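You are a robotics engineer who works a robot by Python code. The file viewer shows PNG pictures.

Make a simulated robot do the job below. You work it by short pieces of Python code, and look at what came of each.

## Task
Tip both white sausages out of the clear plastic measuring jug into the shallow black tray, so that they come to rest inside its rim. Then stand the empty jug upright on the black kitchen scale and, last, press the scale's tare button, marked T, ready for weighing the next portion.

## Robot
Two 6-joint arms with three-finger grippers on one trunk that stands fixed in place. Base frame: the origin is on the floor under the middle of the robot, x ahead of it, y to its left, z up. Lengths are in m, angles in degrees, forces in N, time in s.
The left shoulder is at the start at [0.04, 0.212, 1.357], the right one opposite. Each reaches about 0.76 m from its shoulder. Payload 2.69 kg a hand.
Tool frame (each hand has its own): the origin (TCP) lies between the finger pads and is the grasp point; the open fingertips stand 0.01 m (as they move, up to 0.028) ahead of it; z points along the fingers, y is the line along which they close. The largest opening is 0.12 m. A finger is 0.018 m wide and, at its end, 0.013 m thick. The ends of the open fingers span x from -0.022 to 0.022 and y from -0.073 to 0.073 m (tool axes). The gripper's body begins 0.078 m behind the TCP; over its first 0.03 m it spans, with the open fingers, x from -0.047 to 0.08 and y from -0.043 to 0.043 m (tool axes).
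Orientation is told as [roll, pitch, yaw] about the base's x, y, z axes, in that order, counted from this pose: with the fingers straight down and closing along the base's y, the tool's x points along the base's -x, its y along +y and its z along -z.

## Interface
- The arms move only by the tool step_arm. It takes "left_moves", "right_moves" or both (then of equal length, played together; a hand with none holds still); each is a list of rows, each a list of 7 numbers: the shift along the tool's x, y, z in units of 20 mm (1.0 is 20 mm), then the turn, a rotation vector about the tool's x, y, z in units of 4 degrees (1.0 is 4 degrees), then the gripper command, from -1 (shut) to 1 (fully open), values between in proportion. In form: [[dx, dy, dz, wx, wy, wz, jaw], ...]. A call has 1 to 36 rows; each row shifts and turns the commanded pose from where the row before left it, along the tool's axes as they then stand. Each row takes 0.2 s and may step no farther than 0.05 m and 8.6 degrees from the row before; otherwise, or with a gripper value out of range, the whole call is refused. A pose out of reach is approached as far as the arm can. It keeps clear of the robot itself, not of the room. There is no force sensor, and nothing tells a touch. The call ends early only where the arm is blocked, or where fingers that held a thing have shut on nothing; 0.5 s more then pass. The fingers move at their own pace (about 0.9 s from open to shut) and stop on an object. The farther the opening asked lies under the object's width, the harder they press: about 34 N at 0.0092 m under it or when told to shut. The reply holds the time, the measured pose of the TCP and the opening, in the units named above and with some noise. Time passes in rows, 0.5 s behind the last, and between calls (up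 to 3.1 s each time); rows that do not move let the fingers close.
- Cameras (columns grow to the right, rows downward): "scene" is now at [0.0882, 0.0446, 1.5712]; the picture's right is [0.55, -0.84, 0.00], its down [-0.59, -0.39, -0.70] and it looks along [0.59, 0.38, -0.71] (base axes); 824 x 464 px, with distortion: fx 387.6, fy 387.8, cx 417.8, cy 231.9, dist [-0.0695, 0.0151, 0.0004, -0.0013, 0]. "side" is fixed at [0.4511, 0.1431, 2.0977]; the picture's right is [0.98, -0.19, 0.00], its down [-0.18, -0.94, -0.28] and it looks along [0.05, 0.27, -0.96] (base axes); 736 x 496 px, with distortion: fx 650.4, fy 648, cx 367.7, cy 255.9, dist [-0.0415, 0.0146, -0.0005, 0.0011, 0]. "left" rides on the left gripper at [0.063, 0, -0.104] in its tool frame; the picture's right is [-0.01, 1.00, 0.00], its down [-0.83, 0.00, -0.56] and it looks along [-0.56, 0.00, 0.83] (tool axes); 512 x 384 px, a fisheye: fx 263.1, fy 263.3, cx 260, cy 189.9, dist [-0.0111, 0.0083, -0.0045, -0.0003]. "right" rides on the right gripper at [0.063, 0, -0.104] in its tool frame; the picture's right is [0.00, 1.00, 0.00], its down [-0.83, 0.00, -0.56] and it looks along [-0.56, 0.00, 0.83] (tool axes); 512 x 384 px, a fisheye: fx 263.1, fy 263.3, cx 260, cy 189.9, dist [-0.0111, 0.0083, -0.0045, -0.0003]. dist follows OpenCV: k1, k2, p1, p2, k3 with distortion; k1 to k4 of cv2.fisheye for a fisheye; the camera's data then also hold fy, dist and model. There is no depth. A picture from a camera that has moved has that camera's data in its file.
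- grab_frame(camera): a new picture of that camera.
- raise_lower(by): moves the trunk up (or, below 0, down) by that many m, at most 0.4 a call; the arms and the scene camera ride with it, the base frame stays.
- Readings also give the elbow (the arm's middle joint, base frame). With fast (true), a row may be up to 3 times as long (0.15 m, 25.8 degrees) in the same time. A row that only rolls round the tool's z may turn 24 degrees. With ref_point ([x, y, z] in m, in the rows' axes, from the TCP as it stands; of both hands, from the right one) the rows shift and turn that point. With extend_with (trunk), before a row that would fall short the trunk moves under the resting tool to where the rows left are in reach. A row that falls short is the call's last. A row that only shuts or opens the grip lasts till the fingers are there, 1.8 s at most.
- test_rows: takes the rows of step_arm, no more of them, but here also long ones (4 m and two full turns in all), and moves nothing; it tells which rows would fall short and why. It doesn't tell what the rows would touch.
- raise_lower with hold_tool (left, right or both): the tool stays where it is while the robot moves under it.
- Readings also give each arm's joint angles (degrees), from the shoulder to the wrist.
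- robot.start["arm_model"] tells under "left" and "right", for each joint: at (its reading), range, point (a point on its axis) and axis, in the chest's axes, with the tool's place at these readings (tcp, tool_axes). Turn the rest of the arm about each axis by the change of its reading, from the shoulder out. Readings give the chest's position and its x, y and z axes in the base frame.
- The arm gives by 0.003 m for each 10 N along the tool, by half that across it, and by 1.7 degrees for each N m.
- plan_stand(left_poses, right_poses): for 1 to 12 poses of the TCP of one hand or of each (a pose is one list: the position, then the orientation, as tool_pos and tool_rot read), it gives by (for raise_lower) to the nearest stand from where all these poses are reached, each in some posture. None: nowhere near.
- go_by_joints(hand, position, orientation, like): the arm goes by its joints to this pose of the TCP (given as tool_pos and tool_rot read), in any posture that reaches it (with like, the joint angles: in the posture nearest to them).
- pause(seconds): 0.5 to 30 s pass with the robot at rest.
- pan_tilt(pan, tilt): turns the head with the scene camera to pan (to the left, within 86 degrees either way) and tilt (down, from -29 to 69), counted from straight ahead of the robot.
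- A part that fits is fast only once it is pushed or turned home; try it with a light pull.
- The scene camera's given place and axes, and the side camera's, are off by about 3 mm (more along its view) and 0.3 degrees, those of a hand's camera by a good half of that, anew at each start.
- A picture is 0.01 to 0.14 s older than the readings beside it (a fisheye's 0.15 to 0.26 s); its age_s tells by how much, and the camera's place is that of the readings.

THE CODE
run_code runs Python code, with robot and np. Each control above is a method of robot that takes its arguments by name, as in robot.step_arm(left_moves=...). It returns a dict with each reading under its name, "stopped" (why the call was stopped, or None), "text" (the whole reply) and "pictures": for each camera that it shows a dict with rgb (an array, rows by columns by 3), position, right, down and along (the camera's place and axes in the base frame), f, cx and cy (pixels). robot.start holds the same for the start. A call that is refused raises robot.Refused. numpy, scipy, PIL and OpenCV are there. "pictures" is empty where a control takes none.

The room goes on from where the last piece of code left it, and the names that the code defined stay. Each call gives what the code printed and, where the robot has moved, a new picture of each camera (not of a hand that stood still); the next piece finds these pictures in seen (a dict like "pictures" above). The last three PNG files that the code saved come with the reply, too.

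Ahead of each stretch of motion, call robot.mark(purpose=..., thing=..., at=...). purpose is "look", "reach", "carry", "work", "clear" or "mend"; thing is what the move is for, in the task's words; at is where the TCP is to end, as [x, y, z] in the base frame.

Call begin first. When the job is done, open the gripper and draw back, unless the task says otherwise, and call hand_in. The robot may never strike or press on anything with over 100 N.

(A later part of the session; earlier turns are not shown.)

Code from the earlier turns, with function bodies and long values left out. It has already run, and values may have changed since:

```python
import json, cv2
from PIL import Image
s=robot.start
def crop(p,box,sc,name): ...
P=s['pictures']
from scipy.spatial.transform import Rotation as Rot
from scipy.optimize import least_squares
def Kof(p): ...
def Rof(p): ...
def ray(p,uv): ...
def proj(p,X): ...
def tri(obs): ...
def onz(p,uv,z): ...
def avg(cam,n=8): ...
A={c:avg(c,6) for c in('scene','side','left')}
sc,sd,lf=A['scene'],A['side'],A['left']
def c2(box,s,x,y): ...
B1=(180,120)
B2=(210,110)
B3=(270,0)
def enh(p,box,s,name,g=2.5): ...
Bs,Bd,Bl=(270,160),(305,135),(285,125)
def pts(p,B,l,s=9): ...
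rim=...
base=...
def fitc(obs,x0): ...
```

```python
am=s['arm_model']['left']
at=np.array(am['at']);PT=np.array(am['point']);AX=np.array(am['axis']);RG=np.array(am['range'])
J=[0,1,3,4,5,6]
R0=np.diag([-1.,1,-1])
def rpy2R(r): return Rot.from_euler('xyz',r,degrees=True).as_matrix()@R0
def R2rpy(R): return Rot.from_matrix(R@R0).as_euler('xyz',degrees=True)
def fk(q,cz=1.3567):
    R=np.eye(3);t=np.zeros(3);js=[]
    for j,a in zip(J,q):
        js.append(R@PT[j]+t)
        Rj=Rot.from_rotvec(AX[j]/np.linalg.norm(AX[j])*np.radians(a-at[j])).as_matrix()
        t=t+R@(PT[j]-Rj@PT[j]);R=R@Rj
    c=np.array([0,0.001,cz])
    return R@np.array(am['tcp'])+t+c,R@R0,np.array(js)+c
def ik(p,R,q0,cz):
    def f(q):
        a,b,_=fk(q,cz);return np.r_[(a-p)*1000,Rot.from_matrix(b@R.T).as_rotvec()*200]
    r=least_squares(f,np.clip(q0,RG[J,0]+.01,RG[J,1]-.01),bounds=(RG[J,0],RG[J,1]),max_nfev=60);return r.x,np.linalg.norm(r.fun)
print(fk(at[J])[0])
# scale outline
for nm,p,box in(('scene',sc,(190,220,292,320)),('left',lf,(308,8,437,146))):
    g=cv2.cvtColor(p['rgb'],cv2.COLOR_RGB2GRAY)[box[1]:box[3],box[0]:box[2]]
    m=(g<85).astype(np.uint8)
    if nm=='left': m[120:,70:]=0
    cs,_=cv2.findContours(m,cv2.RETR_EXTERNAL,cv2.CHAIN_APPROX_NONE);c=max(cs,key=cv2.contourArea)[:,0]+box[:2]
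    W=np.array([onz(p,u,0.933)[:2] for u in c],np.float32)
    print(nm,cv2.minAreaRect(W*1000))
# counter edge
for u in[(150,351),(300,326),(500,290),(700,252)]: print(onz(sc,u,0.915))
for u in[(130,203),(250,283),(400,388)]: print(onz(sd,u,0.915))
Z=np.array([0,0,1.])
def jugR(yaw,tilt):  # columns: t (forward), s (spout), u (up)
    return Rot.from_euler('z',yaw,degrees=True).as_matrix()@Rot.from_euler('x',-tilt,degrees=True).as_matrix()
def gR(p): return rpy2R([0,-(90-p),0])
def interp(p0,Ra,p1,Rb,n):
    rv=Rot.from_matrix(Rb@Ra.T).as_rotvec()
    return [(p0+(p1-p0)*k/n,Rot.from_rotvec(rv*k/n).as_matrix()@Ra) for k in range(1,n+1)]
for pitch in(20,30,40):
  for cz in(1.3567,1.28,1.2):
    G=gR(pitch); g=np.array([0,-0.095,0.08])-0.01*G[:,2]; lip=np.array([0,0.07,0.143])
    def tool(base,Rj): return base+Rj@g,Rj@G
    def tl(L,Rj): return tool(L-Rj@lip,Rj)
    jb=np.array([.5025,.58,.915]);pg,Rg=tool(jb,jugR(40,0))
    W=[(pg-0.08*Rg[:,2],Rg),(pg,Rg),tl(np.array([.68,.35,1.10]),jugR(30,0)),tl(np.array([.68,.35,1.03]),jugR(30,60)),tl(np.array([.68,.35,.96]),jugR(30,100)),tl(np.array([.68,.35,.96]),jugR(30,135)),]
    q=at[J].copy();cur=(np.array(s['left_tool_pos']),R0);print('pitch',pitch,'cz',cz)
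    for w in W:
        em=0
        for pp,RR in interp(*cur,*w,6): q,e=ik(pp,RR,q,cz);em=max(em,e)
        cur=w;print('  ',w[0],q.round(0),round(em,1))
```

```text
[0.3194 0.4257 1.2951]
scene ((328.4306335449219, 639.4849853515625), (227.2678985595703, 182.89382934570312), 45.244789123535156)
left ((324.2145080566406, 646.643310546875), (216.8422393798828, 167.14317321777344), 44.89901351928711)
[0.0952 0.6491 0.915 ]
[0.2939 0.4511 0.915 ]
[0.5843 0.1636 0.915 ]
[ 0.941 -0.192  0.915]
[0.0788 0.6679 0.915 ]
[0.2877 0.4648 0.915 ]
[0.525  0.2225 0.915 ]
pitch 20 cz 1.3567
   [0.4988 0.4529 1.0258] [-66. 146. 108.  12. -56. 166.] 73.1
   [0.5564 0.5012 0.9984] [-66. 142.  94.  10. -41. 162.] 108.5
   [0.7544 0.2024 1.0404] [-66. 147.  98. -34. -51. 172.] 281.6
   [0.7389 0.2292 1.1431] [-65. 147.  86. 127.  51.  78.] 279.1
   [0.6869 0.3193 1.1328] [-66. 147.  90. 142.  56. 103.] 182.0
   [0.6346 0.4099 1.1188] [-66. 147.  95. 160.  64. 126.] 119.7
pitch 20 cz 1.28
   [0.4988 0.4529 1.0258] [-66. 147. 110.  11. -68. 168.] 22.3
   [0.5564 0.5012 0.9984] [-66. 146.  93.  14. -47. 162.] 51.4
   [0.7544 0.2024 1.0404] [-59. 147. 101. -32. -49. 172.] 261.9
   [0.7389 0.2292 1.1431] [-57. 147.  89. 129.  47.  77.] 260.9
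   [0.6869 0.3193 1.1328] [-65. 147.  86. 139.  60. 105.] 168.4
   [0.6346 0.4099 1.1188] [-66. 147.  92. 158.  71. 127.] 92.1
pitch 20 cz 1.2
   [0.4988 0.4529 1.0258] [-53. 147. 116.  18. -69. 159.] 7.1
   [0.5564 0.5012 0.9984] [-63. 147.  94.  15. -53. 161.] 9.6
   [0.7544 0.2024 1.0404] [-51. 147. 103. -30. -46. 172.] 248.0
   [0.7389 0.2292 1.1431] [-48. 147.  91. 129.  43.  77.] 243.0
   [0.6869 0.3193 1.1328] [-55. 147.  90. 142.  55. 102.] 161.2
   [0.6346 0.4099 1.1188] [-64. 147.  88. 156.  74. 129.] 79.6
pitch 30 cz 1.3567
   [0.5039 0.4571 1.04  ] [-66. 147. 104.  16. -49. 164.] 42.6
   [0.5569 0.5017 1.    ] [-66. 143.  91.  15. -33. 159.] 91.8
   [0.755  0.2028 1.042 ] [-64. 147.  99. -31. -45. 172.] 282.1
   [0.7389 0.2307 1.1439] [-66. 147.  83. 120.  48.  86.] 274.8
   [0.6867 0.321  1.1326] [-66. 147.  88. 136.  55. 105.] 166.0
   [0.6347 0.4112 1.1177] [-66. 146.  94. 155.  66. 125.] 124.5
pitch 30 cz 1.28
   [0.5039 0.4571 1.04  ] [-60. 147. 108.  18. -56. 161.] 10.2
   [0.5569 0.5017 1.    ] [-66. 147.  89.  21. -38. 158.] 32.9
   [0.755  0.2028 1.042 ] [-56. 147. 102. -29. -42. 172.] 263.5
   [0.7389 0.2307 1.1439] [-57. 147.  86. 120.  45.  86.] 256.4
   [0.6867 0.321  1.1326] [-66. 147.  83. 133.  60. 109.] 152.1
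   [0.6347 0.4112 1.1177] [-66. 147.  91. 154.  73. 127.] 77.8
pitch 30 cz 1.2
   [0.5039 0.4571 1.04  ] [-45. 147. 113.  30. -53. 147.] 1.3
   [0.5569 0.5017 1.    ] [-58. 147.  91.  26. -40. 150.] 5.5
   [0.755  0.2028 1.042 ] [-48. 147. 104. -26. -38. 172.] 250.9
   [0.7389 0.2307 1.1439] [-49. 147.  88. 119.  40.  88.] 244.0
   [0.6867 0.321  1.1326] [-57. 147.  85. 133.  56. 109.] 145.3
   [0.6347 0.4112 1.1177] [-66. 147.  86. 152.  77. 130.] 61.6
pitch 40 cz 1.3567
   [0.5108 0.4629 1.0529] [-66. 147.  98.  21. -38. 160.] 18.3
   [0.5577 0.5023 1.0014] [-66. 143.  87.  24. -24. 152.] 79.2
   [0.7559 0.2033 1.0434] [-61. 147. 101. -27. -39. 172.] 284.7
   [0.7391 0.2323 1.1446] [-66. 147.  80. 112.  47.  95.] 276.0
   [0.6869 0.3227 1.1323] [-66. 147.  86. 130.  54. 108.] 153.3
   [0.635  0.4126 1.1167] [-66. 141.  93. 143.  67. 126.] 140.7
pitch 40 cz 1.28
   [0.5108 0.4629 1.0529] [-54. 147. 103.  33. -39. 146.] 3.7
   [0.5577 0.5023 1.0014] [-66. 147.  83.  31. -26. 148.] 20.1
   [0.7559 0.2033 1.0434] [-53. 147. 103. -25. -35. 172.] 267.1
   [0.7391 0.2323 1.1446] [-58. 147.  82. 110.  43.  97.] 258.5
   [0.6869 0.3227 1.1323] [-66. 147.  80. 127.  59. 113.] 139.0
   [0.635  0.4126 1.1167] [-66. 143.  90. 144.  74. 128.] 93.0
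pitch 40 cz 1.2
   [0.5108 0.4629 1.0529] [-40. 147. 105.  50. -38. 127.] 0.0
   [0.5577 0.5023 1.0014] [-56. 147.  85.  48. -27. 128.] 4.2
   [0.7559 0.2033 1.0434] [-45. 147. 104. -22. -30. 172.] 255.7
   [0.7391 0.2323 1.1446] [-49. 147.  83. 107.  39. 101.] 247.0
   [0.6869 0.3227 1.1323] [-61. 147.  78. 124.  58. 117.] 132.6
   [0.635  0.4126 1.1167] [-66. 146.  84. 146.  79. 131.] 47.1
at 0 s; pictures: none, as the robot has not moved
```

```python
def allik(p,R,cz):
    out=[]
    for q2 in(20,130):
      for w in([0,-60,0],[120,60,-120],[-120,60,120],[0,60,0],[100,-60,-100],[-100,-60,100],[100,60,100],[-100,-60,-100]):
        q,e=ik(p,R,np.array([20,q2,60]+w,float),cz)
        if e<1 and not any(np.abs(q-o).max()<2 for o in out): out.append(q)
    return out
lip=np.array([0,0.07,0.143]);jb=np.array([.5025,.58,.915])
for pitch in(20,35):
  for cz in(1.3567,1.25):
    G=gR(pitch); g=np.array([0,-0.095,0.08])-0.01*G[:,2]
    pg,Rg=tool(jb,jugR(40,0))
    W=[(pg-0.08*Rg[:,2],Rg),(pg,Rg),tl(np.array([.62,.42,1.11]),jugR(30,0)),tl(np.array([.66,.35,1.03]),jugR(30,60)),tl(np.array([.68,.35,.96]),jugR(30,100)),tl(np.array([.68,.35,.96]),jugR(30,135)),
       tl(np.array([.6,.47,1.08]),jugR(40,60)),tool(np.array([.34,.66,.97]),jugR(60,0)),tool(np.array([.34,.66,.933]),jugR(60,0)),(np.array([.3,.546,.965]),rpy2R([0,-25,50]))]
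    for q in allik(*W[0],cz):
      cur=W[0];print('pitch',pitch,'cz',cz,q.round(0))
      for w in W[1:]:
        em=0
        for pp,RR in interp(*cur,*w,6): q,e=ik(pp,RR,q,cz);em=max(em,e)
        cur=w;print('  ',w[0],q.round(0),round(em,1))
```

```text
pitch 20 cz 1.3567 [  7.  20.  93. -33. -50.  58.]
   [0.5564 0.5012 0.9984] [ 21.  21.  64. -38. -34.  65.] 0.0
   [0.6944 0.2724 1.0504] [ 52.  -5.  27. -73. -34.  80.] 0.0
   [0.7189 0.2292 1.1431] [ 45.  -4.  54. -41. -24. 100.] 0.0
   [0.6869 0.3193 1.1328] [ 35.   9.  58. -66.  -6. 172.] 4.5
   [0.6346 0.4099 1.1188] [ 30.  17.  50.  26.  23. 122.] 37.0
   [0.679  0.3612 1.1931] [ 41.  10.  73. 157.  39. -90.] 0.0
   [0.4176 0.6044 1.0534] [   2.   42.   91.  156.   63. -103.] 0.0
   [0.4176 0.6044 1.0164] [   3.   37.   83.  150.   57. -100.] 0.0
   [0.3   0.546 0.965] [ -17.   36.  105.  164.   75. -109.] 101.5
pitch 20 cz 1.3567 [   7.   20.   93.  147.   50. -122.]
   [0.5564 0.5012 0.9984] [  21.   21.   64.  142.   34. -115.] 0.0
   [0.6944 0.2724 1.0504] [  52.   -5.   27.  107.   34. -100.] 0.0
   [0.7189 0.2292 1.1431] [ 45.  -4.  54. 139.  24. -80.] 0.0
   [0.6869 0.3193 1.1328] [36.  9. 56. 85.  6. 21.] 0.0
   [0.6346 0.4099 1.1188] [ 30.  17.  50.  26.  23. 122.] 0.0
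   [0.679  0.3612 1.1931] [ 41.  10.  73. 157.  39. -90.] 0.0
   [0.4176 0.6044 1.0534] [   2.   42.   91.  156.   63. -103.] 0.0
   [0.4176 0.6044 1.0164] [   3.   37.   83.  150.   57. -100.] 0.0
   [0.3   0.546 0.965] [ -17.   36.  105.  164.   75. -109.] 101.5
pitch 20 cz 1.25 [ 12.  27. 110. -20. -70.  45.]
   [0.5564 0.5012 0.9984] [ 22.  27.  86. -19. -54.  46.] 0.0
   [0.6944 0.2724 1.0504] [ 49.  -6.  58. -46. -49.  43.] 0.0
   [0.7189 0.2292 1.1431] [ 51.  -4.  68. -25. -41.  81.] 0.0
   [0.6869 0.3193 1.1328] [ 39.  10.  76. -11. -23. 117.] 0.0
   [0.6346 0.4099 1.1188] [ 29.  24.  80. -20. -12. 172.] 17.4
   [0.679  0.3612 1.1931] [ 51.  10.  80. -16. -55.  80.] 0.0
   [0.4176 0.6044 1.0534] [  4.  57. 106.  -8. -79.  72.] 0.0
   [0.4176 0.6044 1.0164] [  2.  51. 102. -14. -74.  73.] 0.0
   [0.3   0.546 0.965] [-20.  90. 108.  58. -71.  79.] 34.3
pitch 20 cz 1.25 [  12.   27.  110.  160.   70. -135.]
   [0.5564 0.5012 0.9984] [  22.   27.   86.  161.   54. -134.] 0.0
   [0.6944 0.2724 1.0504] [  49.   -6.   58.  134.   49. -137.] 0.0
   [0.7189 0.2292 1.1431] [ 51.  -4.  68. 155.  41. -99.] 0.0
   [0.6869 0.3193 1.1328] [ 39.   9.  75. 164.  22. -59.] 5.3
   [0.6346 0.4099 1.1188] [ 28.  22.  77. 120.  10.  30.] 3.5
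   [0.679  0.3612 1.1931] [  51.   10.   80.  164.   55. -100.] 14.0
   [0.4176 0.6044 1.0534] [   6.   51.  104.  164.   79. -110.] 14.4
   [0.4176 0.6044 1.0164] [   3.   50.  101.  164.   74. -107.] 12.1
   [0.3   0.546 0.965] [   5.   34.  116.  164.  114. -133.] 121.5
pitch 35 cz 1.3567 [ 15.  26.  96.  -9. -69.  43.]
   [0.5573 0.502  1.0007] [ 27.  25.  67. -11. -49.  42.] 0.0
   [0.6954 0.273  1.0527] [ 59.  -3.  26. -43. -43.  53.] 0.0
   [0.719  0.2315 1.1443] [ 46.   3.  59.   7. -31.  59.] 0.0
   [0.6868 0.3219 1.1324] [ 38.  15.  47. 134. -18. -23.] 0.0
   [0.6348 0.4119 1.1172] [ 51.  23.   2. 164. -60. -24.] 26.9
   [0.6786 0.3635 1.1943] [ 78.  18.   2.  57. -18.   9.] 73.8
   [0.4182 0.6054 1.0557] [ 65.  30.   2. -40. -48.  66.] 113.7
   [0.4182 0.6054 1.0187] [ 58.  29.   2. -47. -41.  77.] 102.7
   [0.3   0.546 0.965] [ 54.  47.   2.  29. -67.  -3.] 117.4
pitch 35 cz 1.25 [ 25.  32. 107.  -2. -89.  37.]
   [0.5573 0.502  1.0007] [ 31.  30.  84.  -3. -70.  35.] 0.0
   [0.6954 0.273  1.0527] [ 59.  -4.  51. -32. -63.  35.] 0.0
   [0.719  0.2315 1.1443] [ 54.   3.  69.   6. -50.  62.] 0.0
   [0.6868 0.3219 1.1324] [ 39.  18.  70.  53. -18.  63.] 0.0
   [0.6348 0.4119 1.1172] [ 32.  28.  62. 164. -19. -10.] 17.6
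   [0.6786 0.3635 1.1943] [ 54.  19.  79.  11. -61.  68.] 0.0
   [0.4182 0.6054 1.0557] [ 12.  62. 102.  13. -86.  65.] 0.0
   [0.4182 0.6054 1.0187] [  9.  58. 100.   9. -81.  66.] 0.0
   [0.3   0.546 0.965] [-20.  90. 108.  58. -71.  79.] 34.3
at 0 s; pictures: none, as the robot has not moved
```

```python
for cz in(1.30,1.25,1.20):
  for pitch in(15,25):
    G=gR(pitch); g=np.array([0,-0.095,0.08])-0.01*G[:,2]
    pg,Rg=tool(jb,jugR(40,0))
    qg,e=ik(pg,Rg,np.array([20,25,80,-20,-50,45.]),cz)
    qs,e2=ik(*tool(np.array([.34,.66,.97]),jugR(55,0)),qg,cz)
    print('cz',cz,'pitch',pitch,qg.round(0),qs.round(0),round(e2,1))
    for yaw in(5,15,25):
        q=qg;o=''
        for tilt,zz in((0,1.11),(30,1.08),(60,1.03),(80,.99),(100,.96),(115,.96),(130,.96)):
            q,e=ik(*tl(np.array([.68,.34,zz]),jugR(yaw,tilt)),q,cz)
            if tilt in(60,100,130): o+=f' {q.round(0).astype(int).tolist()} {e:.0f}'
        print('   yaw',yaw,o)
for cz in(1.35,1.30,1.25,1.2):
  for lean in(15,30,45):
    o=''
    for yaw in(30,50,70,90):
        R=rpy2R([0,-lean,yaw]);p=np.array([.303,.549,.955])-R@np.array([.02,0,.028])
        q,e=ik(p,R,np.array([0,45,100,20,-70,70.]),cz);o+=f' {q.round(0).astype(int).tolist()} {e:.0f}'
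    print(cz,lean,o)
```

```text
cz 1.3 pitch 15 [ 19.  23.  75. -36. -40.  61.] [ -5.  52. 103. -21. -66.  80.] 0.0
   yaw 5  [38, 4, 80, 18, -36, 47] 0 [35, 19, 69, 72, -20, 46] 0 [38, 27, 49, 132, -25, 20] 0
   yaw 15  [42, -2, 71, -7, -31, 65] 0 [34, 14, 72, 29, -15, 84] 0 [31, 24, 64, 132, -7, 18] 0
   yaw 25  [49, -6, 57, -37, -28, 93] 0 [36, 8, 71, -21, -16, 127] 0 [28, 20, 74, -27, -9, 172] 11
cz 1.3 pitch 25 [ 23.  26.  78. -18. -50.  47.] [ -3.  58. 104.  -4. -71.  76.] 0.0
   yaw 5  [42, 9, 76, 35, -44, 38] 0 [40, 23, 57, 102, -32, 18] 0 [55, 27, 12, 143, -54, -2] 3
   yaw 15  [45, 3, 71, 15, -39, 51] 0 [36, 19, 65, 82, -19, 35] 0 [36, 25, 48, 152, -28, -3] 0
   yaw 25  [49, -1, 62, -7, -33, 69] 0 [35, 14, 68, 37, -11, 74] 0 [30, 23, 63, 164, -12, -16] 10
cz 1.25 pitch 15 [ 20.  26.  85. -27. -48.  52.] [ -5.  61. 109. -12. -74.  81.] 0.0
   yaw 5  [42, 4, 84, 16, -44, 51] 0 [38, 21, 76, 54, -26, 67] 0 [38, 29, 61, 109, -20, 46] 0
   yaw 15  [46, -2, 76, -5, -40, 64] 0 [37, 15, 79, 20, -24, 93] 0 [33, 26, 73, 52, -9, 100] 0
   yaw 25  [52, -6, 63, -30, -36, 84] 0 [39, 9, 78, -12, -25, 117] 0 [31, 20, 80, -22, -15, 167] 0
cz 1.25 pitch 25 [ 25.  28.  86. -13. -59.  42.] [ -2.  67. 109.   5. -77.  78.] 0.0
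   yaw 5  [46, 9, 80, 31, -52, 43] 0 [41, 24, 65, 87, -32, 37] 0 [46, 29, 40, 136, -40, 17] 0
   yaw 15  [49, 3, 75, 13, -47, 53] 0 [38, 20, 73, 60, -24, 59] 0 [35, 28, 60, 137, -19, 17] 0
   yaw 25  [53, -1, 66, -6, -42, 67] 0 [38, 15, 76, 23, -20, 90] 0 [31, 24, 72, 158, -3, -9] 0
cz 1.2 pitch 15 [ 23.  29.  92. -20. -57.  45.] [ -5.  72. 114.  -3. -79.  84.] 0.0
   yaw 5  [48, 4, 86, 14, -52, 53] 0 [42, 22, 80, 45, -33, 78] 0 [41, 31, 68, 86, -21, 73] 0
   yaw 15  [51, -2, 78, -5, -47, 63] 0 [42, 16, 83, 18, -33, 97] 0 [36, 28, 79, 32, -17, 122] 0
   yaw 25  [57, -6, 66, -26, -43, 79] 0 [43, 9, 82, -8, -34, 113] 0 [34, 22, 86, -9, -23, 155] 0
cz 1.2 pitch 25 [ 29.  31.  92.  -9. -68.  38.] [ -1.  77. 113.  14. -80.  81.] 0.0
   yaw 5  [52, 9, 82, 29, -59, 47] 0 [45, 25, 71, 76, -36, 51] 0 [45, 31, 52, 124, -33, 33] 0
   yaw 15  [55, 3, 77, 12, -54, 55] 0 [42, 21, 78, 49, -30, 73] 0 [37, 30, 69, 108, -15, 48] 0
   yaw 25  [59, -1, 68, -5, -49, 66] 0 [42, 15, 81, 19, -29, 94] 0 [33, 26, 79, 22, -7, 129] 0
1.35 15  [-26, 83, 91, 73, -52, 36] 0 [-17, 76, 92, 62, -65, 57] 0 [-8, 69, 92, 54, -78, 74] 0 [-1, 64, 89, 49, -88, 89] 0
1.35 30  [-43, 90, 102, 39, -36, 77] 24 [-41, 90, 107, 37, -49, 98] 5 [-16, 67, 106, 33, -79, 90] 0 [-2, 55, 99, 25, -97, 95] 0
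1.35 45  [-60, 90, 109, -15, -45, 128] 21 [-42, 78, 115, 7, -61, 108] 0 [-17, 54, 112, 5, -86, 91] 0 [-1, 41, 103, -4, -102, 90] 0
1.3 15  [-22, 90, 91, 80, -58, 36] 16 [-22, 90, 95, 74, -62, 61] 10 [-22, 90, 96, 71, -66, 83] 1 [-3, 73, 94, 58, -89, 94] 0
1.3 30  [-30, 90, 104, 52, -53, 65] 48 [-30, 90, 110, 45, -63, 90] 27 [-28, 90, 111, 47, -70, 106] 3 [-1, 63, 105, 34, -102, 99] 0
1.3 45  [-52, 90, 118, -4, -58, 116] 53 [-44, 90, 121, 13, -70, 117] 21 [-20, 68, 120, 17, -90, 101] 0 [1, 48, 110, 3, -111, 90] 0
1.25 15  [-11, 90, 91, 82, -72, 33] 26 [-11, 90, 95, 77, -75, 58] 20 [-11, 90, 97, 74, -78, 80] 10 [-11, 90, 97, 74, -82, 100] 0
1.25 30  [-15, 90, 104, 63, -68, 55] 62 [-17, 90, 111, 54, -76, 82] 40 [-17, 90, 112, 53, -82, 100] 16 [1, 72, 109, 44, -105, 103] 0
1.25 45  [-38, 90, 125, 13, -72, 101] 76 [-32, 90, 126, 22, -81, 109] 41 [-27, 90, 125, 32, -88, 118] 5 [1, 58, 117, 15, -115, 96] 7
1.2 15  [1, 90, 91, 83, -84, 31] 29 [1, 90, 94, 78, -87, 55] 23 [0, 90, 96, 76, -90, 77] 14 [0, 90, 97, 75, -92, 97] 3
1.2 30  [-1, 90, 103, 70, -81, 47] 67 [-4, 90, 111, 61, -87, 75] 46 [-5, 90, 113, 59, -92, 95] 22 [5, 80, 111, 53, -108, 104] 0
1.2 45  [-18, 90, 127, 34, -84, 85] 90 [-18, 90, 129, 34, -91, 100] 53 [-15, 90, 127, 39, -97, 111] 16 [1, 73, 121, 33, -115, 106] 13
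at 0 s; pictures: none, as the robot has not moved
```

```python
cz=1.3567
for pitch in(12,16,20):
    G=gR(pitch); g=np.array([0,-0.095,0.08])-0.01*G[:,2]
    pg,Rg=tool(jb,jugR(40,0))
    qg,e=ik(pg,Rg,np.array([20,25,80,-20,-50,45.]),cz)
    qs,e2=ik(*tool(np.array([.34,.66,.97]),jugR(55,0)),qg,cz)
    print('cz',cz,'pitch',pitch,qg.round(0),qs.round(0),round(e2,1))
    for lx in(.64,.67):
      for yaw in(-5,5,15):
        q=qg;o=''
        for tilt,zz in((0,1.11),(30,1.08),(60,1.03),(80,.99),(100,.96),(115,.96),(130,.96),(140,.97)):
            q,e=ik(*tl(np.array([lx,.32,zz]),jugR(yaw,tilt)),q,cz)
            if tilt in(60,100,130,140): o+=f' {q.round(0).astype(int).tolist()} {e:.0f}'
        print('  ',lx,'yaw',yaw,o)
crop(sc,(140,0,330,200),5,'a.png');crop(sd,(110,120,270,300),5,'b.png')
```

```text
cz 1.3567 pitch 12 [ 21.  20.  57. -64. -29.  89.] [ -4.  41.  91. -37. -55.  86.] 0.0
   0.64 yaw -5  [23, 7, 78, -104, 22, 172] 37 [27, 19, 62, -55, 27, 172] 23 [54, 25, 2, -36, 59, 172] 16 [52, 24, 2, -27, 58, 172] 30
   0.64 yaw 5  [26, -1, 86, 10, -28, 50] 0 [23, 16, 77, 66, -13, 50] 0 [25, 25, 62, 142, -18, 10] 0 [26, 27, 55, 153, -23, 11] 0
   0.64 yaw 15  [30, -7, 77, -21, -24, 75] 0 [23, 10, 78, 2, -10, 107] 0 [20, 21, 72, 12, 5, 137] 0 [20, 23, 69, 15, 9, 146] 0
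   0.67 yaw -5  [29, 6, 70, -105, 22, 172] 30 [35, 18, 51, -58, 30, 172] 16 [56, 23, 2, -37, 53, 172] 9 [55, 23, 2, -27, 52, 172] 32
   0.67 yaw 5  [32, -1, 75, 12, -23, 48] 0 [30, 14, 66, 83, -13, 30] 0 [34, 23, 48, 144, -23, 5] 0 [37, 24, 39, 152, -30, 7] 0
   0.67 yaw 15  [37, -6, 65, -27, -20, 82] 0 [30, 9, 67, 9, -6, 98] 0 [28, 19, 61, 164, -8, -17] 4 [28, 23, 59, 164, -11, -5] 10
cz 1.3567 pitch 16 [ 21.  21.  61. -50. -31.  75.] [ -4.  43.  93. -29. -58.  82.] 0.0
   0.64 yaw -5  [24, 8, 90, 41, -37, 31] 0 [26, 22, 67, 106, -29, 15] 0 [40, 27, 31, 141, -48, 8] 0 [48, 28, 12, 144, -57, 9] 6
   0.64 yaw 5  [26, 1, 86, 18, -32, 45] 0 [24, 18, 74, 86, -17, 31] 0 [27, 25, 55, 148, -27, 4] 0 [29, 27, 47, 156, -32, 6] 0
   0.64 yaw 15  [31, -5, 79, -9, -27, 65] 0 [23, 12, 77, 35, -9, 76] 0 [21, 23, 68, 164, -11, -14] 5 [21, 26, 65, 164, -14, -1] 15
   0.67 yaw -5  [30, 7, 80, 44, -34, 25] 0 [35, 20, 54, 110, -32, 7] 0 [52, 25, 12, 139, -52, 1] 11 [51, 26, 12, 142, -51, 9] 22
   0.67 yaw 5  [33, 1, 76, 21, -28, 42] 0 [31, 16, 63, 98, -18, 16] 0 [37, 23, 39, 148, -33, -1] 0 [44, 24, 22, 154, -43, 1] 0
   0.67 yaw 15  [37, -4, 67, -10, -22, 68] 0 [30, 11, 66, 63, -6, 46] 0 [29, 20, 56, 164, -16, -17] 2 [30, 23, 52, 164, -20, -5] 11
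cz 1.3567 pitch 20 [ 21.  21.  64. -38. -34.  65.] [ -4.  46.  95. -22. -60.  79.] 0.0
   0.64 yaw -5  [26, 10, 89, 46, -41, 29] 0 [29, 23, 62, 112, -35, 9] 0 [49, 27, 12, 141, -60, 0] 5 [48, 28, 12, 145, -59, 8] 16
   0.64 yaw 5  [28, 3, 86, 25, -36, 41] 0 [25, 19, 70, 100, -21, 19] 0 [30, 26, 46, 151, -36, 1] 0 [34, 26, 35, 157, -44, 3] 0
   0.64 yaw 15  [31, -2, 80, 2, -31, 58] 0 [24, 14, 75, 69, -10, 44] 0 [23, 23, 62, 164, -19, -14] 3 [24, 26, 58, 164, -23, -2] 16
   0.67 yaw -5  [32, 9, 78, 49, -38, 23] 0 [38, 21, 47, 115, -39, 1] 0 [51, 25, 12, 139, -54, 1] 21 [50, 26, 12, 143, -53, 9] 32
   0.67 yaw 5  [34, 3, 75, 28, -32, 37] 0 [33, 17, 58, 108, -24, 7] 0 [45, 23, 20, 150, -47, -7] 0 [48, 24, 12, 154, -52, -2] 8
   0.67 yaw 15  [38, -2, 68, 2, -26, 58] 0 [31, 13, 63, 93, -10, 18] 0 [31, 20, 48, 164, -25, -17] 0 [33, 23, 42, 164, -31, -6] 10
at 0 s; pictures: a.png, b.png
```

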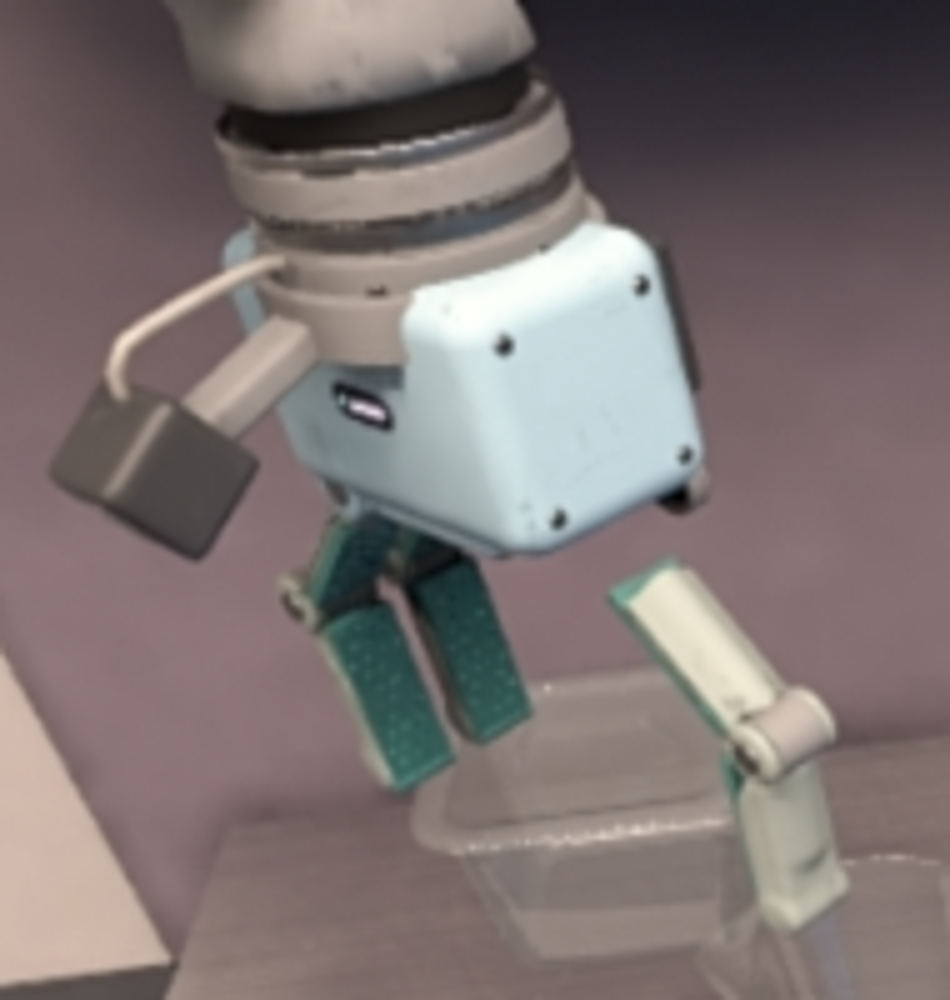

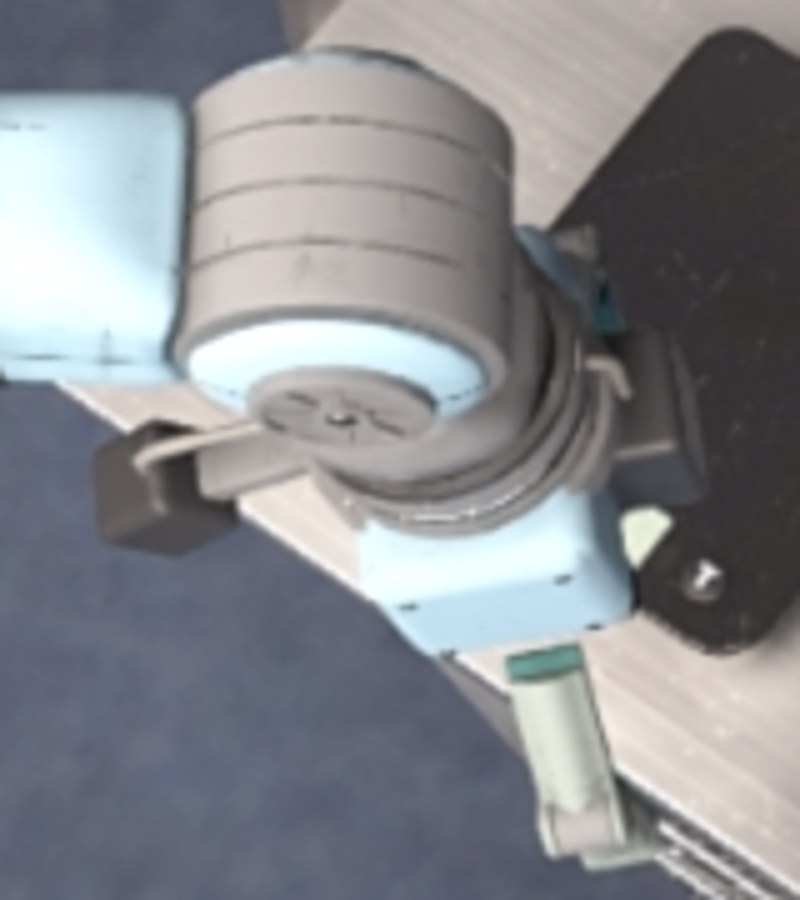

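```python
pitch=20;G=gR(pitch); g=np.array([0,-0.095,0.08])-0.01*G[:,2]
pg,Rg=tool(jb,jugR(40.5,0))
pre=pg-0.125*Rg[:,2]+np.array([0,0,0.02])
qp,e=ik(pre,Rg,np.array([7,20,93,-33,-50,58.]),cz);print(pre,qp,e,R2rpy(Rg))
for k in np.linspace(0,1,11):
    p,R,js=fk(at[J]+(qp-at[J])*k);print(round(k,1),p,R[:,2],'elbow',js[2],'d jug',np.linalg.norm(p[:2]-jb[:2]).round(3),np.linalg.norm((p+R[:,1]*.073)[:2]-jb[:2]).round(3))
```

```text
[0.4677 0.4254 1.0612] [  1.9641  18.7776 108.8181 -31.8241 -60.6709  51.918 ] 2.5901142913344655e-13 [  0.  -70.   40.5]
0.0 [0.3194 0.4257 1.2951] [ 0.  0. -1.] elbow [0.0808 0.4376 1.5425] d jug 0.239 0.2
0.1 [0.3321 0.4687 1.2533] [ 0.079   0.0714 -0.9943] elbow [0.076  0.4697 1.4961] d jug 0.204 0.177
0.2 [0.3482 0.5007 1.2105] [ 0.1705  0.1371 -0.9758] elbow [0.0719 0.4921 1.4444] d jug 0.173 0.16
0.3 [0.3671 0.5215 1.1692] [ 0.2703  0.1974 -0.9423] elbow [0.0688 0.504  1.3893] d jug 0.148 0.145
0.4 [0.3876 0.5313 1.1316] [ 0.373   0.2535 -0.8926] elbow [0.0668 0.505  1.3329] d jug 0.125 0.13
0.5 [0.4083 0.5308 1.0998] [ 0.4721  0.3074 -0.8262] elbow [0.0661 0.4951 1.2773] d jug 0.106 0.115
0.6 [0.4279 0.5214 1.0752] [ 0.5611  0.3615 -0.7446] elbow [0.0665 0.4746 1.2246] d jug 0.095 0.1
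0.7 [0.4447 0.5046 1.0589] [ 0.6338  0.4181 -0.6507] elbow [0.068  0.4442 1.1769] d jug 0.095 0.089
0.8 [0.4575 0.4819 1.0513] [ 0.6854  0.4785 -0.5488] elbow [0.0705 0.4052 1.136 ] d jug 0.108 0.089
0.9 [0.4653 0.455  1.0522] [ 0.7127  0.543  -0.4441] elbow [0.0736 0.3589 1.1034] d jug 0.13 0.103
1.0 [0.4677 0.4254 1.0612] [ 0.7145  0.6103 -0.342 ] elbow [0.0771 0.3072 1.0804] d jug 0.158 0.129
at 0 s; pictures: none, as the robot has not moved
```

```python
pre=pg-0.135*Rg[:,2]+np.array([0,0,0.06])
qp,e=ik(pre,Rg,qp,cz);print(pre,qp,e)
mn=min(min(np.hypot(max(0,np.linalg.norm(x[:2]-jb[:2])-.06),max(0,x[2]-1.06)) for x in[p+R@np.array([a,b,.01]) for a in(-.022,.022) for b in(-.073,.073)]) for p,R,_ in[fk(at[J]+(qp-at[J])*k) for k in np.linspace(0,1,21)]);print('clear',mn)
assert mn>0.045
def show(r):
    print({k:r[k] for k in('stopped','clock','left_tool_pos','left_tool_rot','left_grip_width','left_joint angles','chest position') if k in r})
robot.mark(purpose='reach',thing='clear plastic measuring jug',at=pg.round(3).tolist())
r=robot.go_by_joints(hand='left',position=pre.tolist(),orientation=R2rpy(Rg).tolist(),like=np.insert(qp,2,0).tolist())
print(r['text'])
```

```text
[0.4606 0.4193 1.1046] [  3.5704  20.4414 117.8961 -27.7168 -69.9529  46.2933] 2.129340929168729e-11
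clear 0.03976426240317329
Traceback (most recent call last):
  File "code9", line 5, in <module>
    assert mn>0.045
           ^^^^^^^^
AssertionError
at 0 s; pictures: none, as the robot has not moved
```

```python
pre=pg-0.155*Rg[:,2]+np.array([0,0,0.055])
qp,e=ik(pre,Rg,qp,cz);print(pre,qp,e)
mn=min(min(np.hypot(max(0,np.linalg.norm(x[:2]-jb[:2])-.06),max(0,x[2]-1.06)) for x in[p+R@np.array([a,b,.01]) for a in(-.022,.022) for b in(-.073,.073)]) for p,R,_ in[fk(at[J]+(qp-at[J])*k) for k in np.linspace(0,1,21)]);print('clear',mn)
assert mn>0.045
def show(r):
    print({k:r[k] for k in('stopped','clock','left_tool_pos','left_tool_rot','left_grip_width','left_joint angles','chest position') if k in r})
robot.mark(purpose='reach',thing='clear plastic measuring jug',at=pg.round(3).tolist())
r=robot.go_by_joints(hand='left',position=pre.tolist(),orientation=R2rpy(Rg).tolist(),like=np.insert(qp,2,0).tolist())
print(r['text'])
```

```text
[0.4463 0.4071 1.1064] [  1.2891  18.2943 121.9701 -29.5051 -71.4403  44.932 ] 9.689469612558956e-12
clear 0.04354522570463755
Traceback (most recent call last):
  File "code10", line 5, in <module>
    assert mn>0.045
           ^^^^^^^^
AssertionError
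at 0 s; pictures: none, as the robot has not moved
```

```python
pre=pg-0.15*Rg[:,2]+np.array([0,0,0.07])
qp,e=ik(pre,Rg,qp,cz);print(pre,qp,e)
mn=min(min(np.hypot(max(0,np.linalg.norm(x[:2]-jb[:2])-.06),max(0,x[2]-1.06)) for x in[p+R@np.array([a,b,.01]) for a in(-.022,.022) for b in(-.073,.073)]) for p,R,_ in[fk(at[J]+(qp-at[J])*k) for k in np.linspace(0,1,21)]);print('clear',mn)
def show(r):
    print({k:r[k] for k in('stopped','clock','left_tool_pos','left_tool_rot','left_grip_width','left_joint angles','chest position') if k in r})
robot.mark(purpose='reach',thing='clear plastic measuring jug',at=pg.round(3).tolist())
r=robot.go_by_joints(hand='left',position=pre.tolist(),orientation=R2rpy(Rg).tolist(),like=np.insert(qp,2,0).tolist())
print(r['text'])
```

```text
[0.4499 0.4101 1.1197] [  3.1919  19.6707 122.967  -27.6541 -73.9994  43.7303] 7.69526049680649e-13
clear 0.05041674904182714
Traceback (most recent call last):
  File "code11", line 8, in <module>
    r=robot.go_by_joints(hand='left',position=pre.tolist(),orientation=R2rpy(Rg).tolist(),like=np.insert(qp,2,0).tolist())
Refused: it found no way there; nothing moved
at 0 s; pictures: scene, side
```

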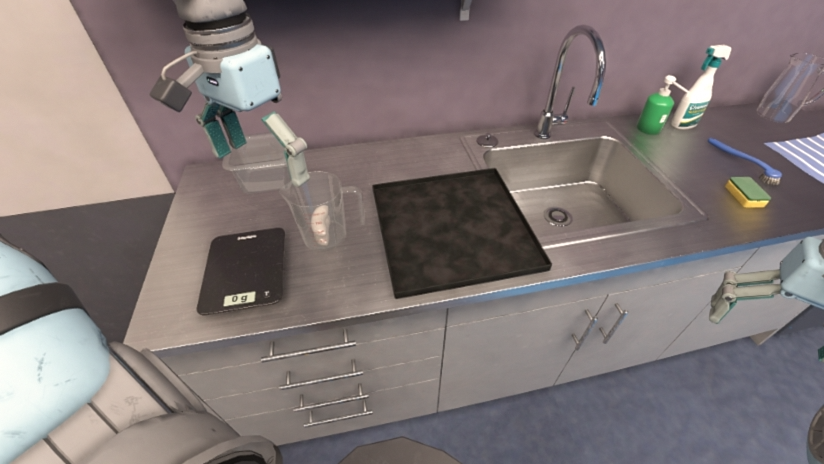

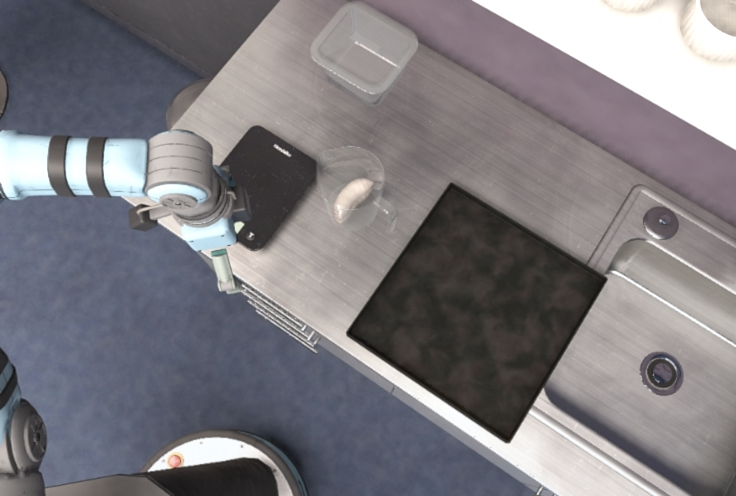

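```python
for k in np.linspace(0,1,11):
    p,R,js=fk(at[J]+(qp-at[J])*k);print(round(k,1),p)
def rows_from(cur,poses,jaw):
    out=[];p0,Ra=cur
    jaws=jaw if hasattr(jaw,'__len__') else [jaw]*len(poses)
    for (p,R),j in zip(poses,jaws):
        out.append([*(Ra.T@(p-p0)/0.02),*(np.degrees(Rot.from_matrix(Ra.T@R).as_rotvec())/4),j]);p0,Ra=p,R
    return [[float(x) for x in r] for r in out]
cur=(np.array(s['left_tool_pos']),R0)
t=robot.test_rows(left_moves=rows_from(cur,interp(*cur,pre,Rg,12),1));print(t['text'])
print(robot.plan_stand(left_poses=[[*pre.tolist(),*R2rpy(Rg).tolist()],[*pg.tolist(),*R2rpy(Rg).tolist()]])['text'])
```

```text
0.0 [0.3194 0.4257 1.2951]
0.1 [0.324  0.4625 1.2509]
0.2 [0.3348 0.4876 1.207 ]
0.3 [0.3514 0.5009 1.1662]
0.4 [0.3722 0.5031 1.1315]
0.5 [0.3952 0.4961 1.1054]
0.6 [0.4177 0.4822 1.0894]
0.7 [0.437  0.4641 1.0841]
0.8 [0.4502 0.4448 1.0887]
0.9 [0.455  0.4263 1.1015]
1.0 [0.4499 0.4101 1.1197]
left hand would fall short: row 11, 12 (row 11: joint 2 at its end (1 is at the shoulder); short by 0.013 m and 5.0 degrees; another posture of the arm reaches the last pose; with extend_with the robot looks for a place from which the rows are in reach)
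by: -0.1
at 0 s; pictures: scene, side
```

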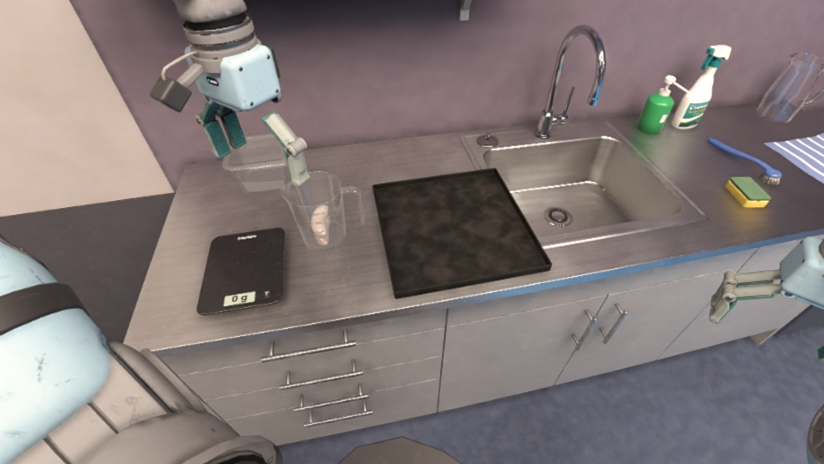

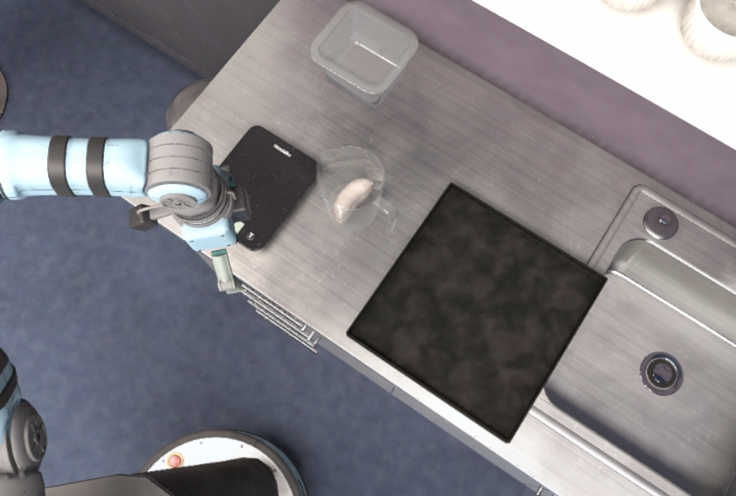

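```python
def ps(poses): return robot.plan_stand(left_poses=[[*np.array(p).tolist(),*R2rpy(R).tolist()] for p,R in poses])['text']
KP={'pre':(pre,Rg),'grasp':(pg,Rg),'p60':tl(np.array([.65,.32,1.03]),jugR(8,60)),'p100':tl(np.array([.65,.32,.96]),jugR(8,100)),'p130':tl(np.array([.65,.32,.96]),jugR(8,130)),'p130b':tl(np.array([.68,.32,.96]),jugR(25,130)),'scale':tool(np.array([.34,.66,.935]),jugR(55,0)),'T':(np.array([.303,.549,.97]),rpy2R([0,-25,65]))}
for k,v in KP.items(): print(k,ps([v]))
print(ps(list(KP.values())))
for q in allik(pre,Rg,cz): print(q)
```

```text
pre by: 0.0
grasp by: -0.1
p60 by: -0.1
p100 by: -0.1
p130 by: -0.3
p130b by: -0.2
scale by: 0.0
T by: 0.0
by: None
[  3.1919  19.6707 122.967  -27.6541 -73.9994  43.7303]
[   3.1866   19.6937  122.9696  152.358    74.0031 -136.259 ]
at 0 s; pictures: scene, side
```

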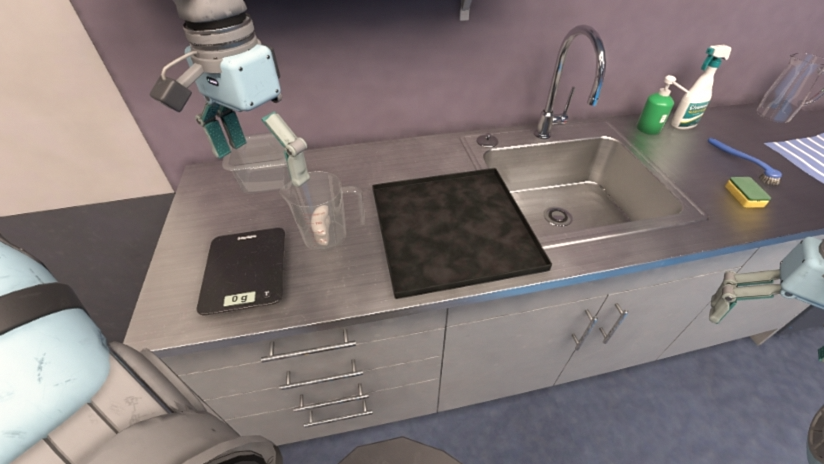

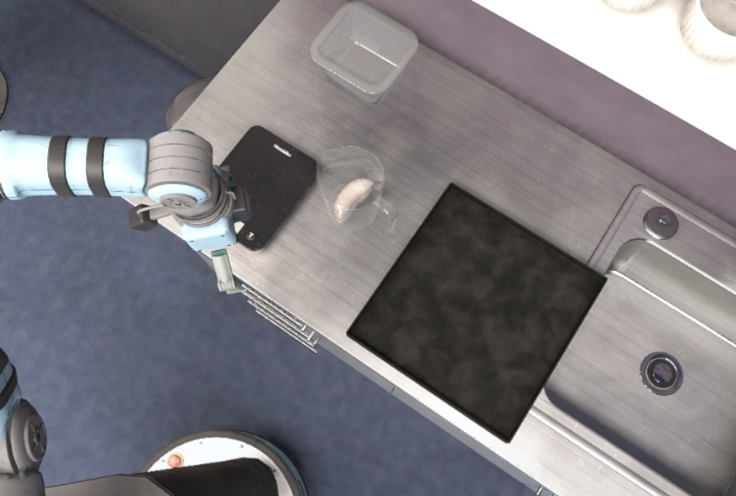

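```python
def evalswing(p,R):
    q,e=ik(p,R,np.array([7,20,93,-20,-70,50.]),1.3567)
    tr=[fk(at[J]+(q-at[J])*k) for k in np.linspace(0,1,31)]
    mn=min(min(np.hypot(max(0,np.linalg.norm(x[:2]-jb[:2])-.06),max(0,x[2]-1.06)) for x in[a+B@np.array([u,v,.01]) for u in(-.022,.022) for v in(-.073,.073)]) for a,B,_ in tr)
    return q.round(0),round(e,1),'sag',round(p[2]-min(a[2] for a,_,_ in tr),3),'clear',round(mn,3)
for back in(.08,.11):
  for up in(.10,.14):
    for pt,yw in((20,40.5),(35,30),(50,20)):
        p=pg-back*Rg[:,2]+Z*up;print(back,up,pt,yw,p,*evalswing(p,rpy2R([0,pt-90,yw])))
```

```text
0.08 0.1 20 40.5 [0.4999 0.4528 1.1258] [ 12.  26. 109. -21. -69.  46.] 0.0 sag 0.017 clear 0.035
0.08 0.1 35 30 [0.4999 0.4528 1.1258] [ 16.  39. 110.   9. -78.  38.] 0.0 sag 0.005 clear 0.044
0.08 0.1 50 20 [0.4999 0.4528 1.1258] [ 26.  44. 101.  30. -87.  24.] 0.0 sag -0.0 clear 0.046
0.08 0.14 20 40.5 [0.4999 0.4528 1.1658] [ 16.  28. 114. -17. -76.  42.] 0.0 sag 0.03 clear 0.068
0.08 0.14 35 30 [0.4999 0.4528 1.1658] [ 21.  41. 112.  12. -85.  37.] 0.0 sag 0.014 clear 0.08
0.08 0.14 50 20 [0.4999 0.4528 1.1658] [ 32.  45. 102.  32. -94.  24.] 0.0 sag 0.003 clear 0.084
0.11 0.1 20 40.5 [0.4785 0.4345 1.136 ] [ 10.  25. 117. -22. -74.  44.] 0.0 sag 0.028 clear 0.046
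0.11 0.1 35 30 [0.4785 0.4345 1.136 ] [ 14.  40. 118.   9. -84.  40.] 0.0 sag 0.012 clear 0.063
0.11 0.1 50 20 [0.4785 0.4345 1.136 ] [ 23.  46. 110.  32. -91.  30.] 0.0 sag 0.001 clear 0.066
0.11 0.14 20 40.5 [0.4785 0.4345 1.176 ] [ 14.  27. 121. -18. -82.  40.] 0.0 sag 0.043 clear 0.076
0.11 0.14 35 30 [0.4785 0.4345 1.176 ] [ 20.  42. 120.  13. -91.  40.] 0.0 sag 0.023 clear 0.094
0.11 0.14 50 20 [0.4785 0.4345 1.176 ] [ 29.  47. 111.  35. -98.  29.] 0.0 sag 0.007 clear 0.1
at 0 s; pictures: none, as the robot has not moved
```

```python
p1=np.array([.49,.443,1.16]);R1=rpy2R([0,-55,32]);print(evalswing(p1,R1))
q1,e=ik(p1,R1,np.array([20,40,115,10,-85,40.]),1.3567)
robot.mark(purpose='reach',thing='clear plastic measuring jug',at=pg.round(3).tolist())
r=robot.go_by_joints(hand='left',position=p1.tolist(),orientation=[0,-55,32],like=np.insert(q1,2,0).tolist())
print(r['text'])
```

```text
(array([ 20.,  39., 116.,   8., -88.,  38.]), np.float64(0.0), 'sag', np.float64(0.016), 'clear', np.float64(0.077))
clock: 2.7
left_tool_pos: [0.4908, 0.4437, 1.1594]
left_tool_rot: [-0.2, -54.8, 32.4]
left_grip_width: 0.1199
left_joint angles: [20.1, 38.9, 0.0, 115.4, 8.7, -88.1, 38.4]
left_elbow: [0.1434, 0.3967, 1.1528]
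right_tool_pos: [0.5539, -0.2124, 1.1362]
right_tool_rot: [-0.1, 0.1, 0.1]
right_grip_width: 0.1199
right_joint angles: [69.7, 0.0, 0.0, 45.3, 0.0, -115.0, 0.0]
right_elbow: [0.3231, -0.2125, 1.2799]
trunk travel left (down, up): [-0.483, 0.014]
chest position: [-0.0009, 0.0002, 1.3568]
chest axes: [[1.0, 0.0, -0.0003], [0.0, 1.0, 0.0], [0.0003, 0.0, 1.0]]
head pan, tilt: [33.1, 45.2]
at 3 s; pictures: scene, left, side
```

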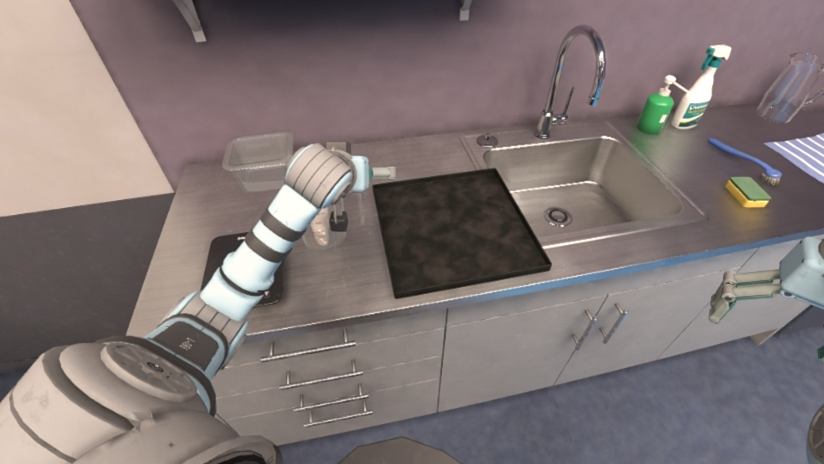

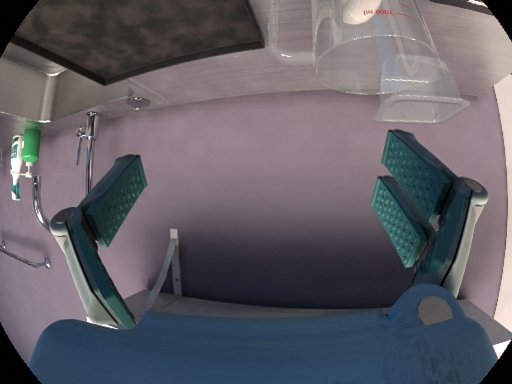

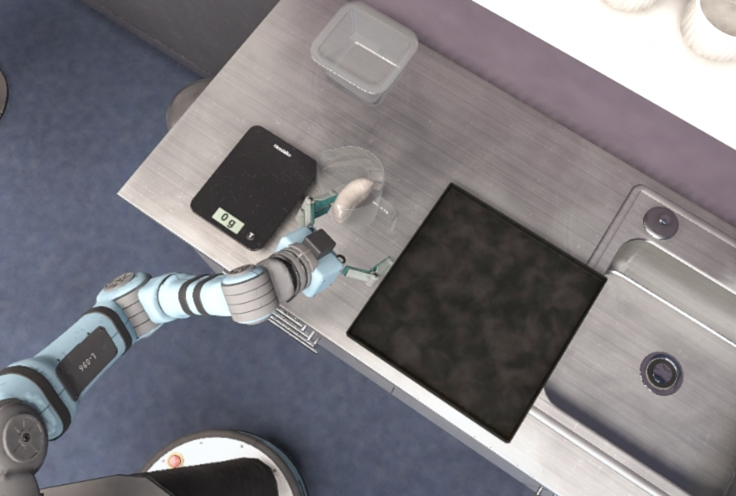

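```python
def pose(r): return np.array(r['left_tool_pos']),rpy2R(r['left_tool_rot'])
cur=pose(r)
W=[(pg-0.07*Rg[:,2],Rg),(pg,Rg),(pg+Z*.05,Rg)]+[tl(np.array([.655,y,zz]),jugR(yw,tilt)) for tilt,zz,yw,y in((10,1.11,20,.40),(35,1.08,10,.34),(60,1.03,6,.32),(80,.99,6,.31),(90,.975,6,.31),(100,.96,6,.31),(115,.96,6,.31),(130,.96,6,.31))]
W+=[tl(np.array([x,y,zz]),jugR(yw,tilt)) for tilt,zz,yw,x,y in((100,1.0,6,.65,.32),(60,1.07,15,.6,.42),(25,1.12,30,.5,.56))]+[tool(np.array([.34,.66,.97]),jugR(55,0)),tool(np.array([.34,.66,.933]),jugR(55,0))]
print(robot.test_rows(left_moves=rows_from(cur,W,1))['text'])
l2=avg('left',4);sd2=avg('side',6)
def jugpts(b,Rj):
    a=np.linspace(0,2*np.pi,48)
    L=[np.c_[.059*np.cos(a),.059*np.sin(a),0*a+.143],np.c_[.05*np.cos(a),.05*np.sin(a),0*a],np.array([[t,-.095,z] for t in(-.009,.009) for z in np.linspace(.032,.125,10)])]
    return np.vstack(L)@Rj.T+b
def over(p,X,box,s,name,g=1.5,rot=False):
    a=enh(p,box,s,None,g).copy()
    for u in proj(p,X): cv2.circle(a,(int((u[0]+.5-box[0])*s),int((u[1]+.5-box[1])*s)),2,(255,0,0),-1)
    Image.fromarray(a[::-1,::-1] if rot else a).save(name)
over(l2,jugpts(jb,jugR(40.5,0)),(240,0,480,130),5,'a.png',2,True)
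crop(sd2,(180,115,330,260),7,'b.png')
```

```text
every row is in reach
at 3 s; pictures: scene, side, a.png, b.png
```

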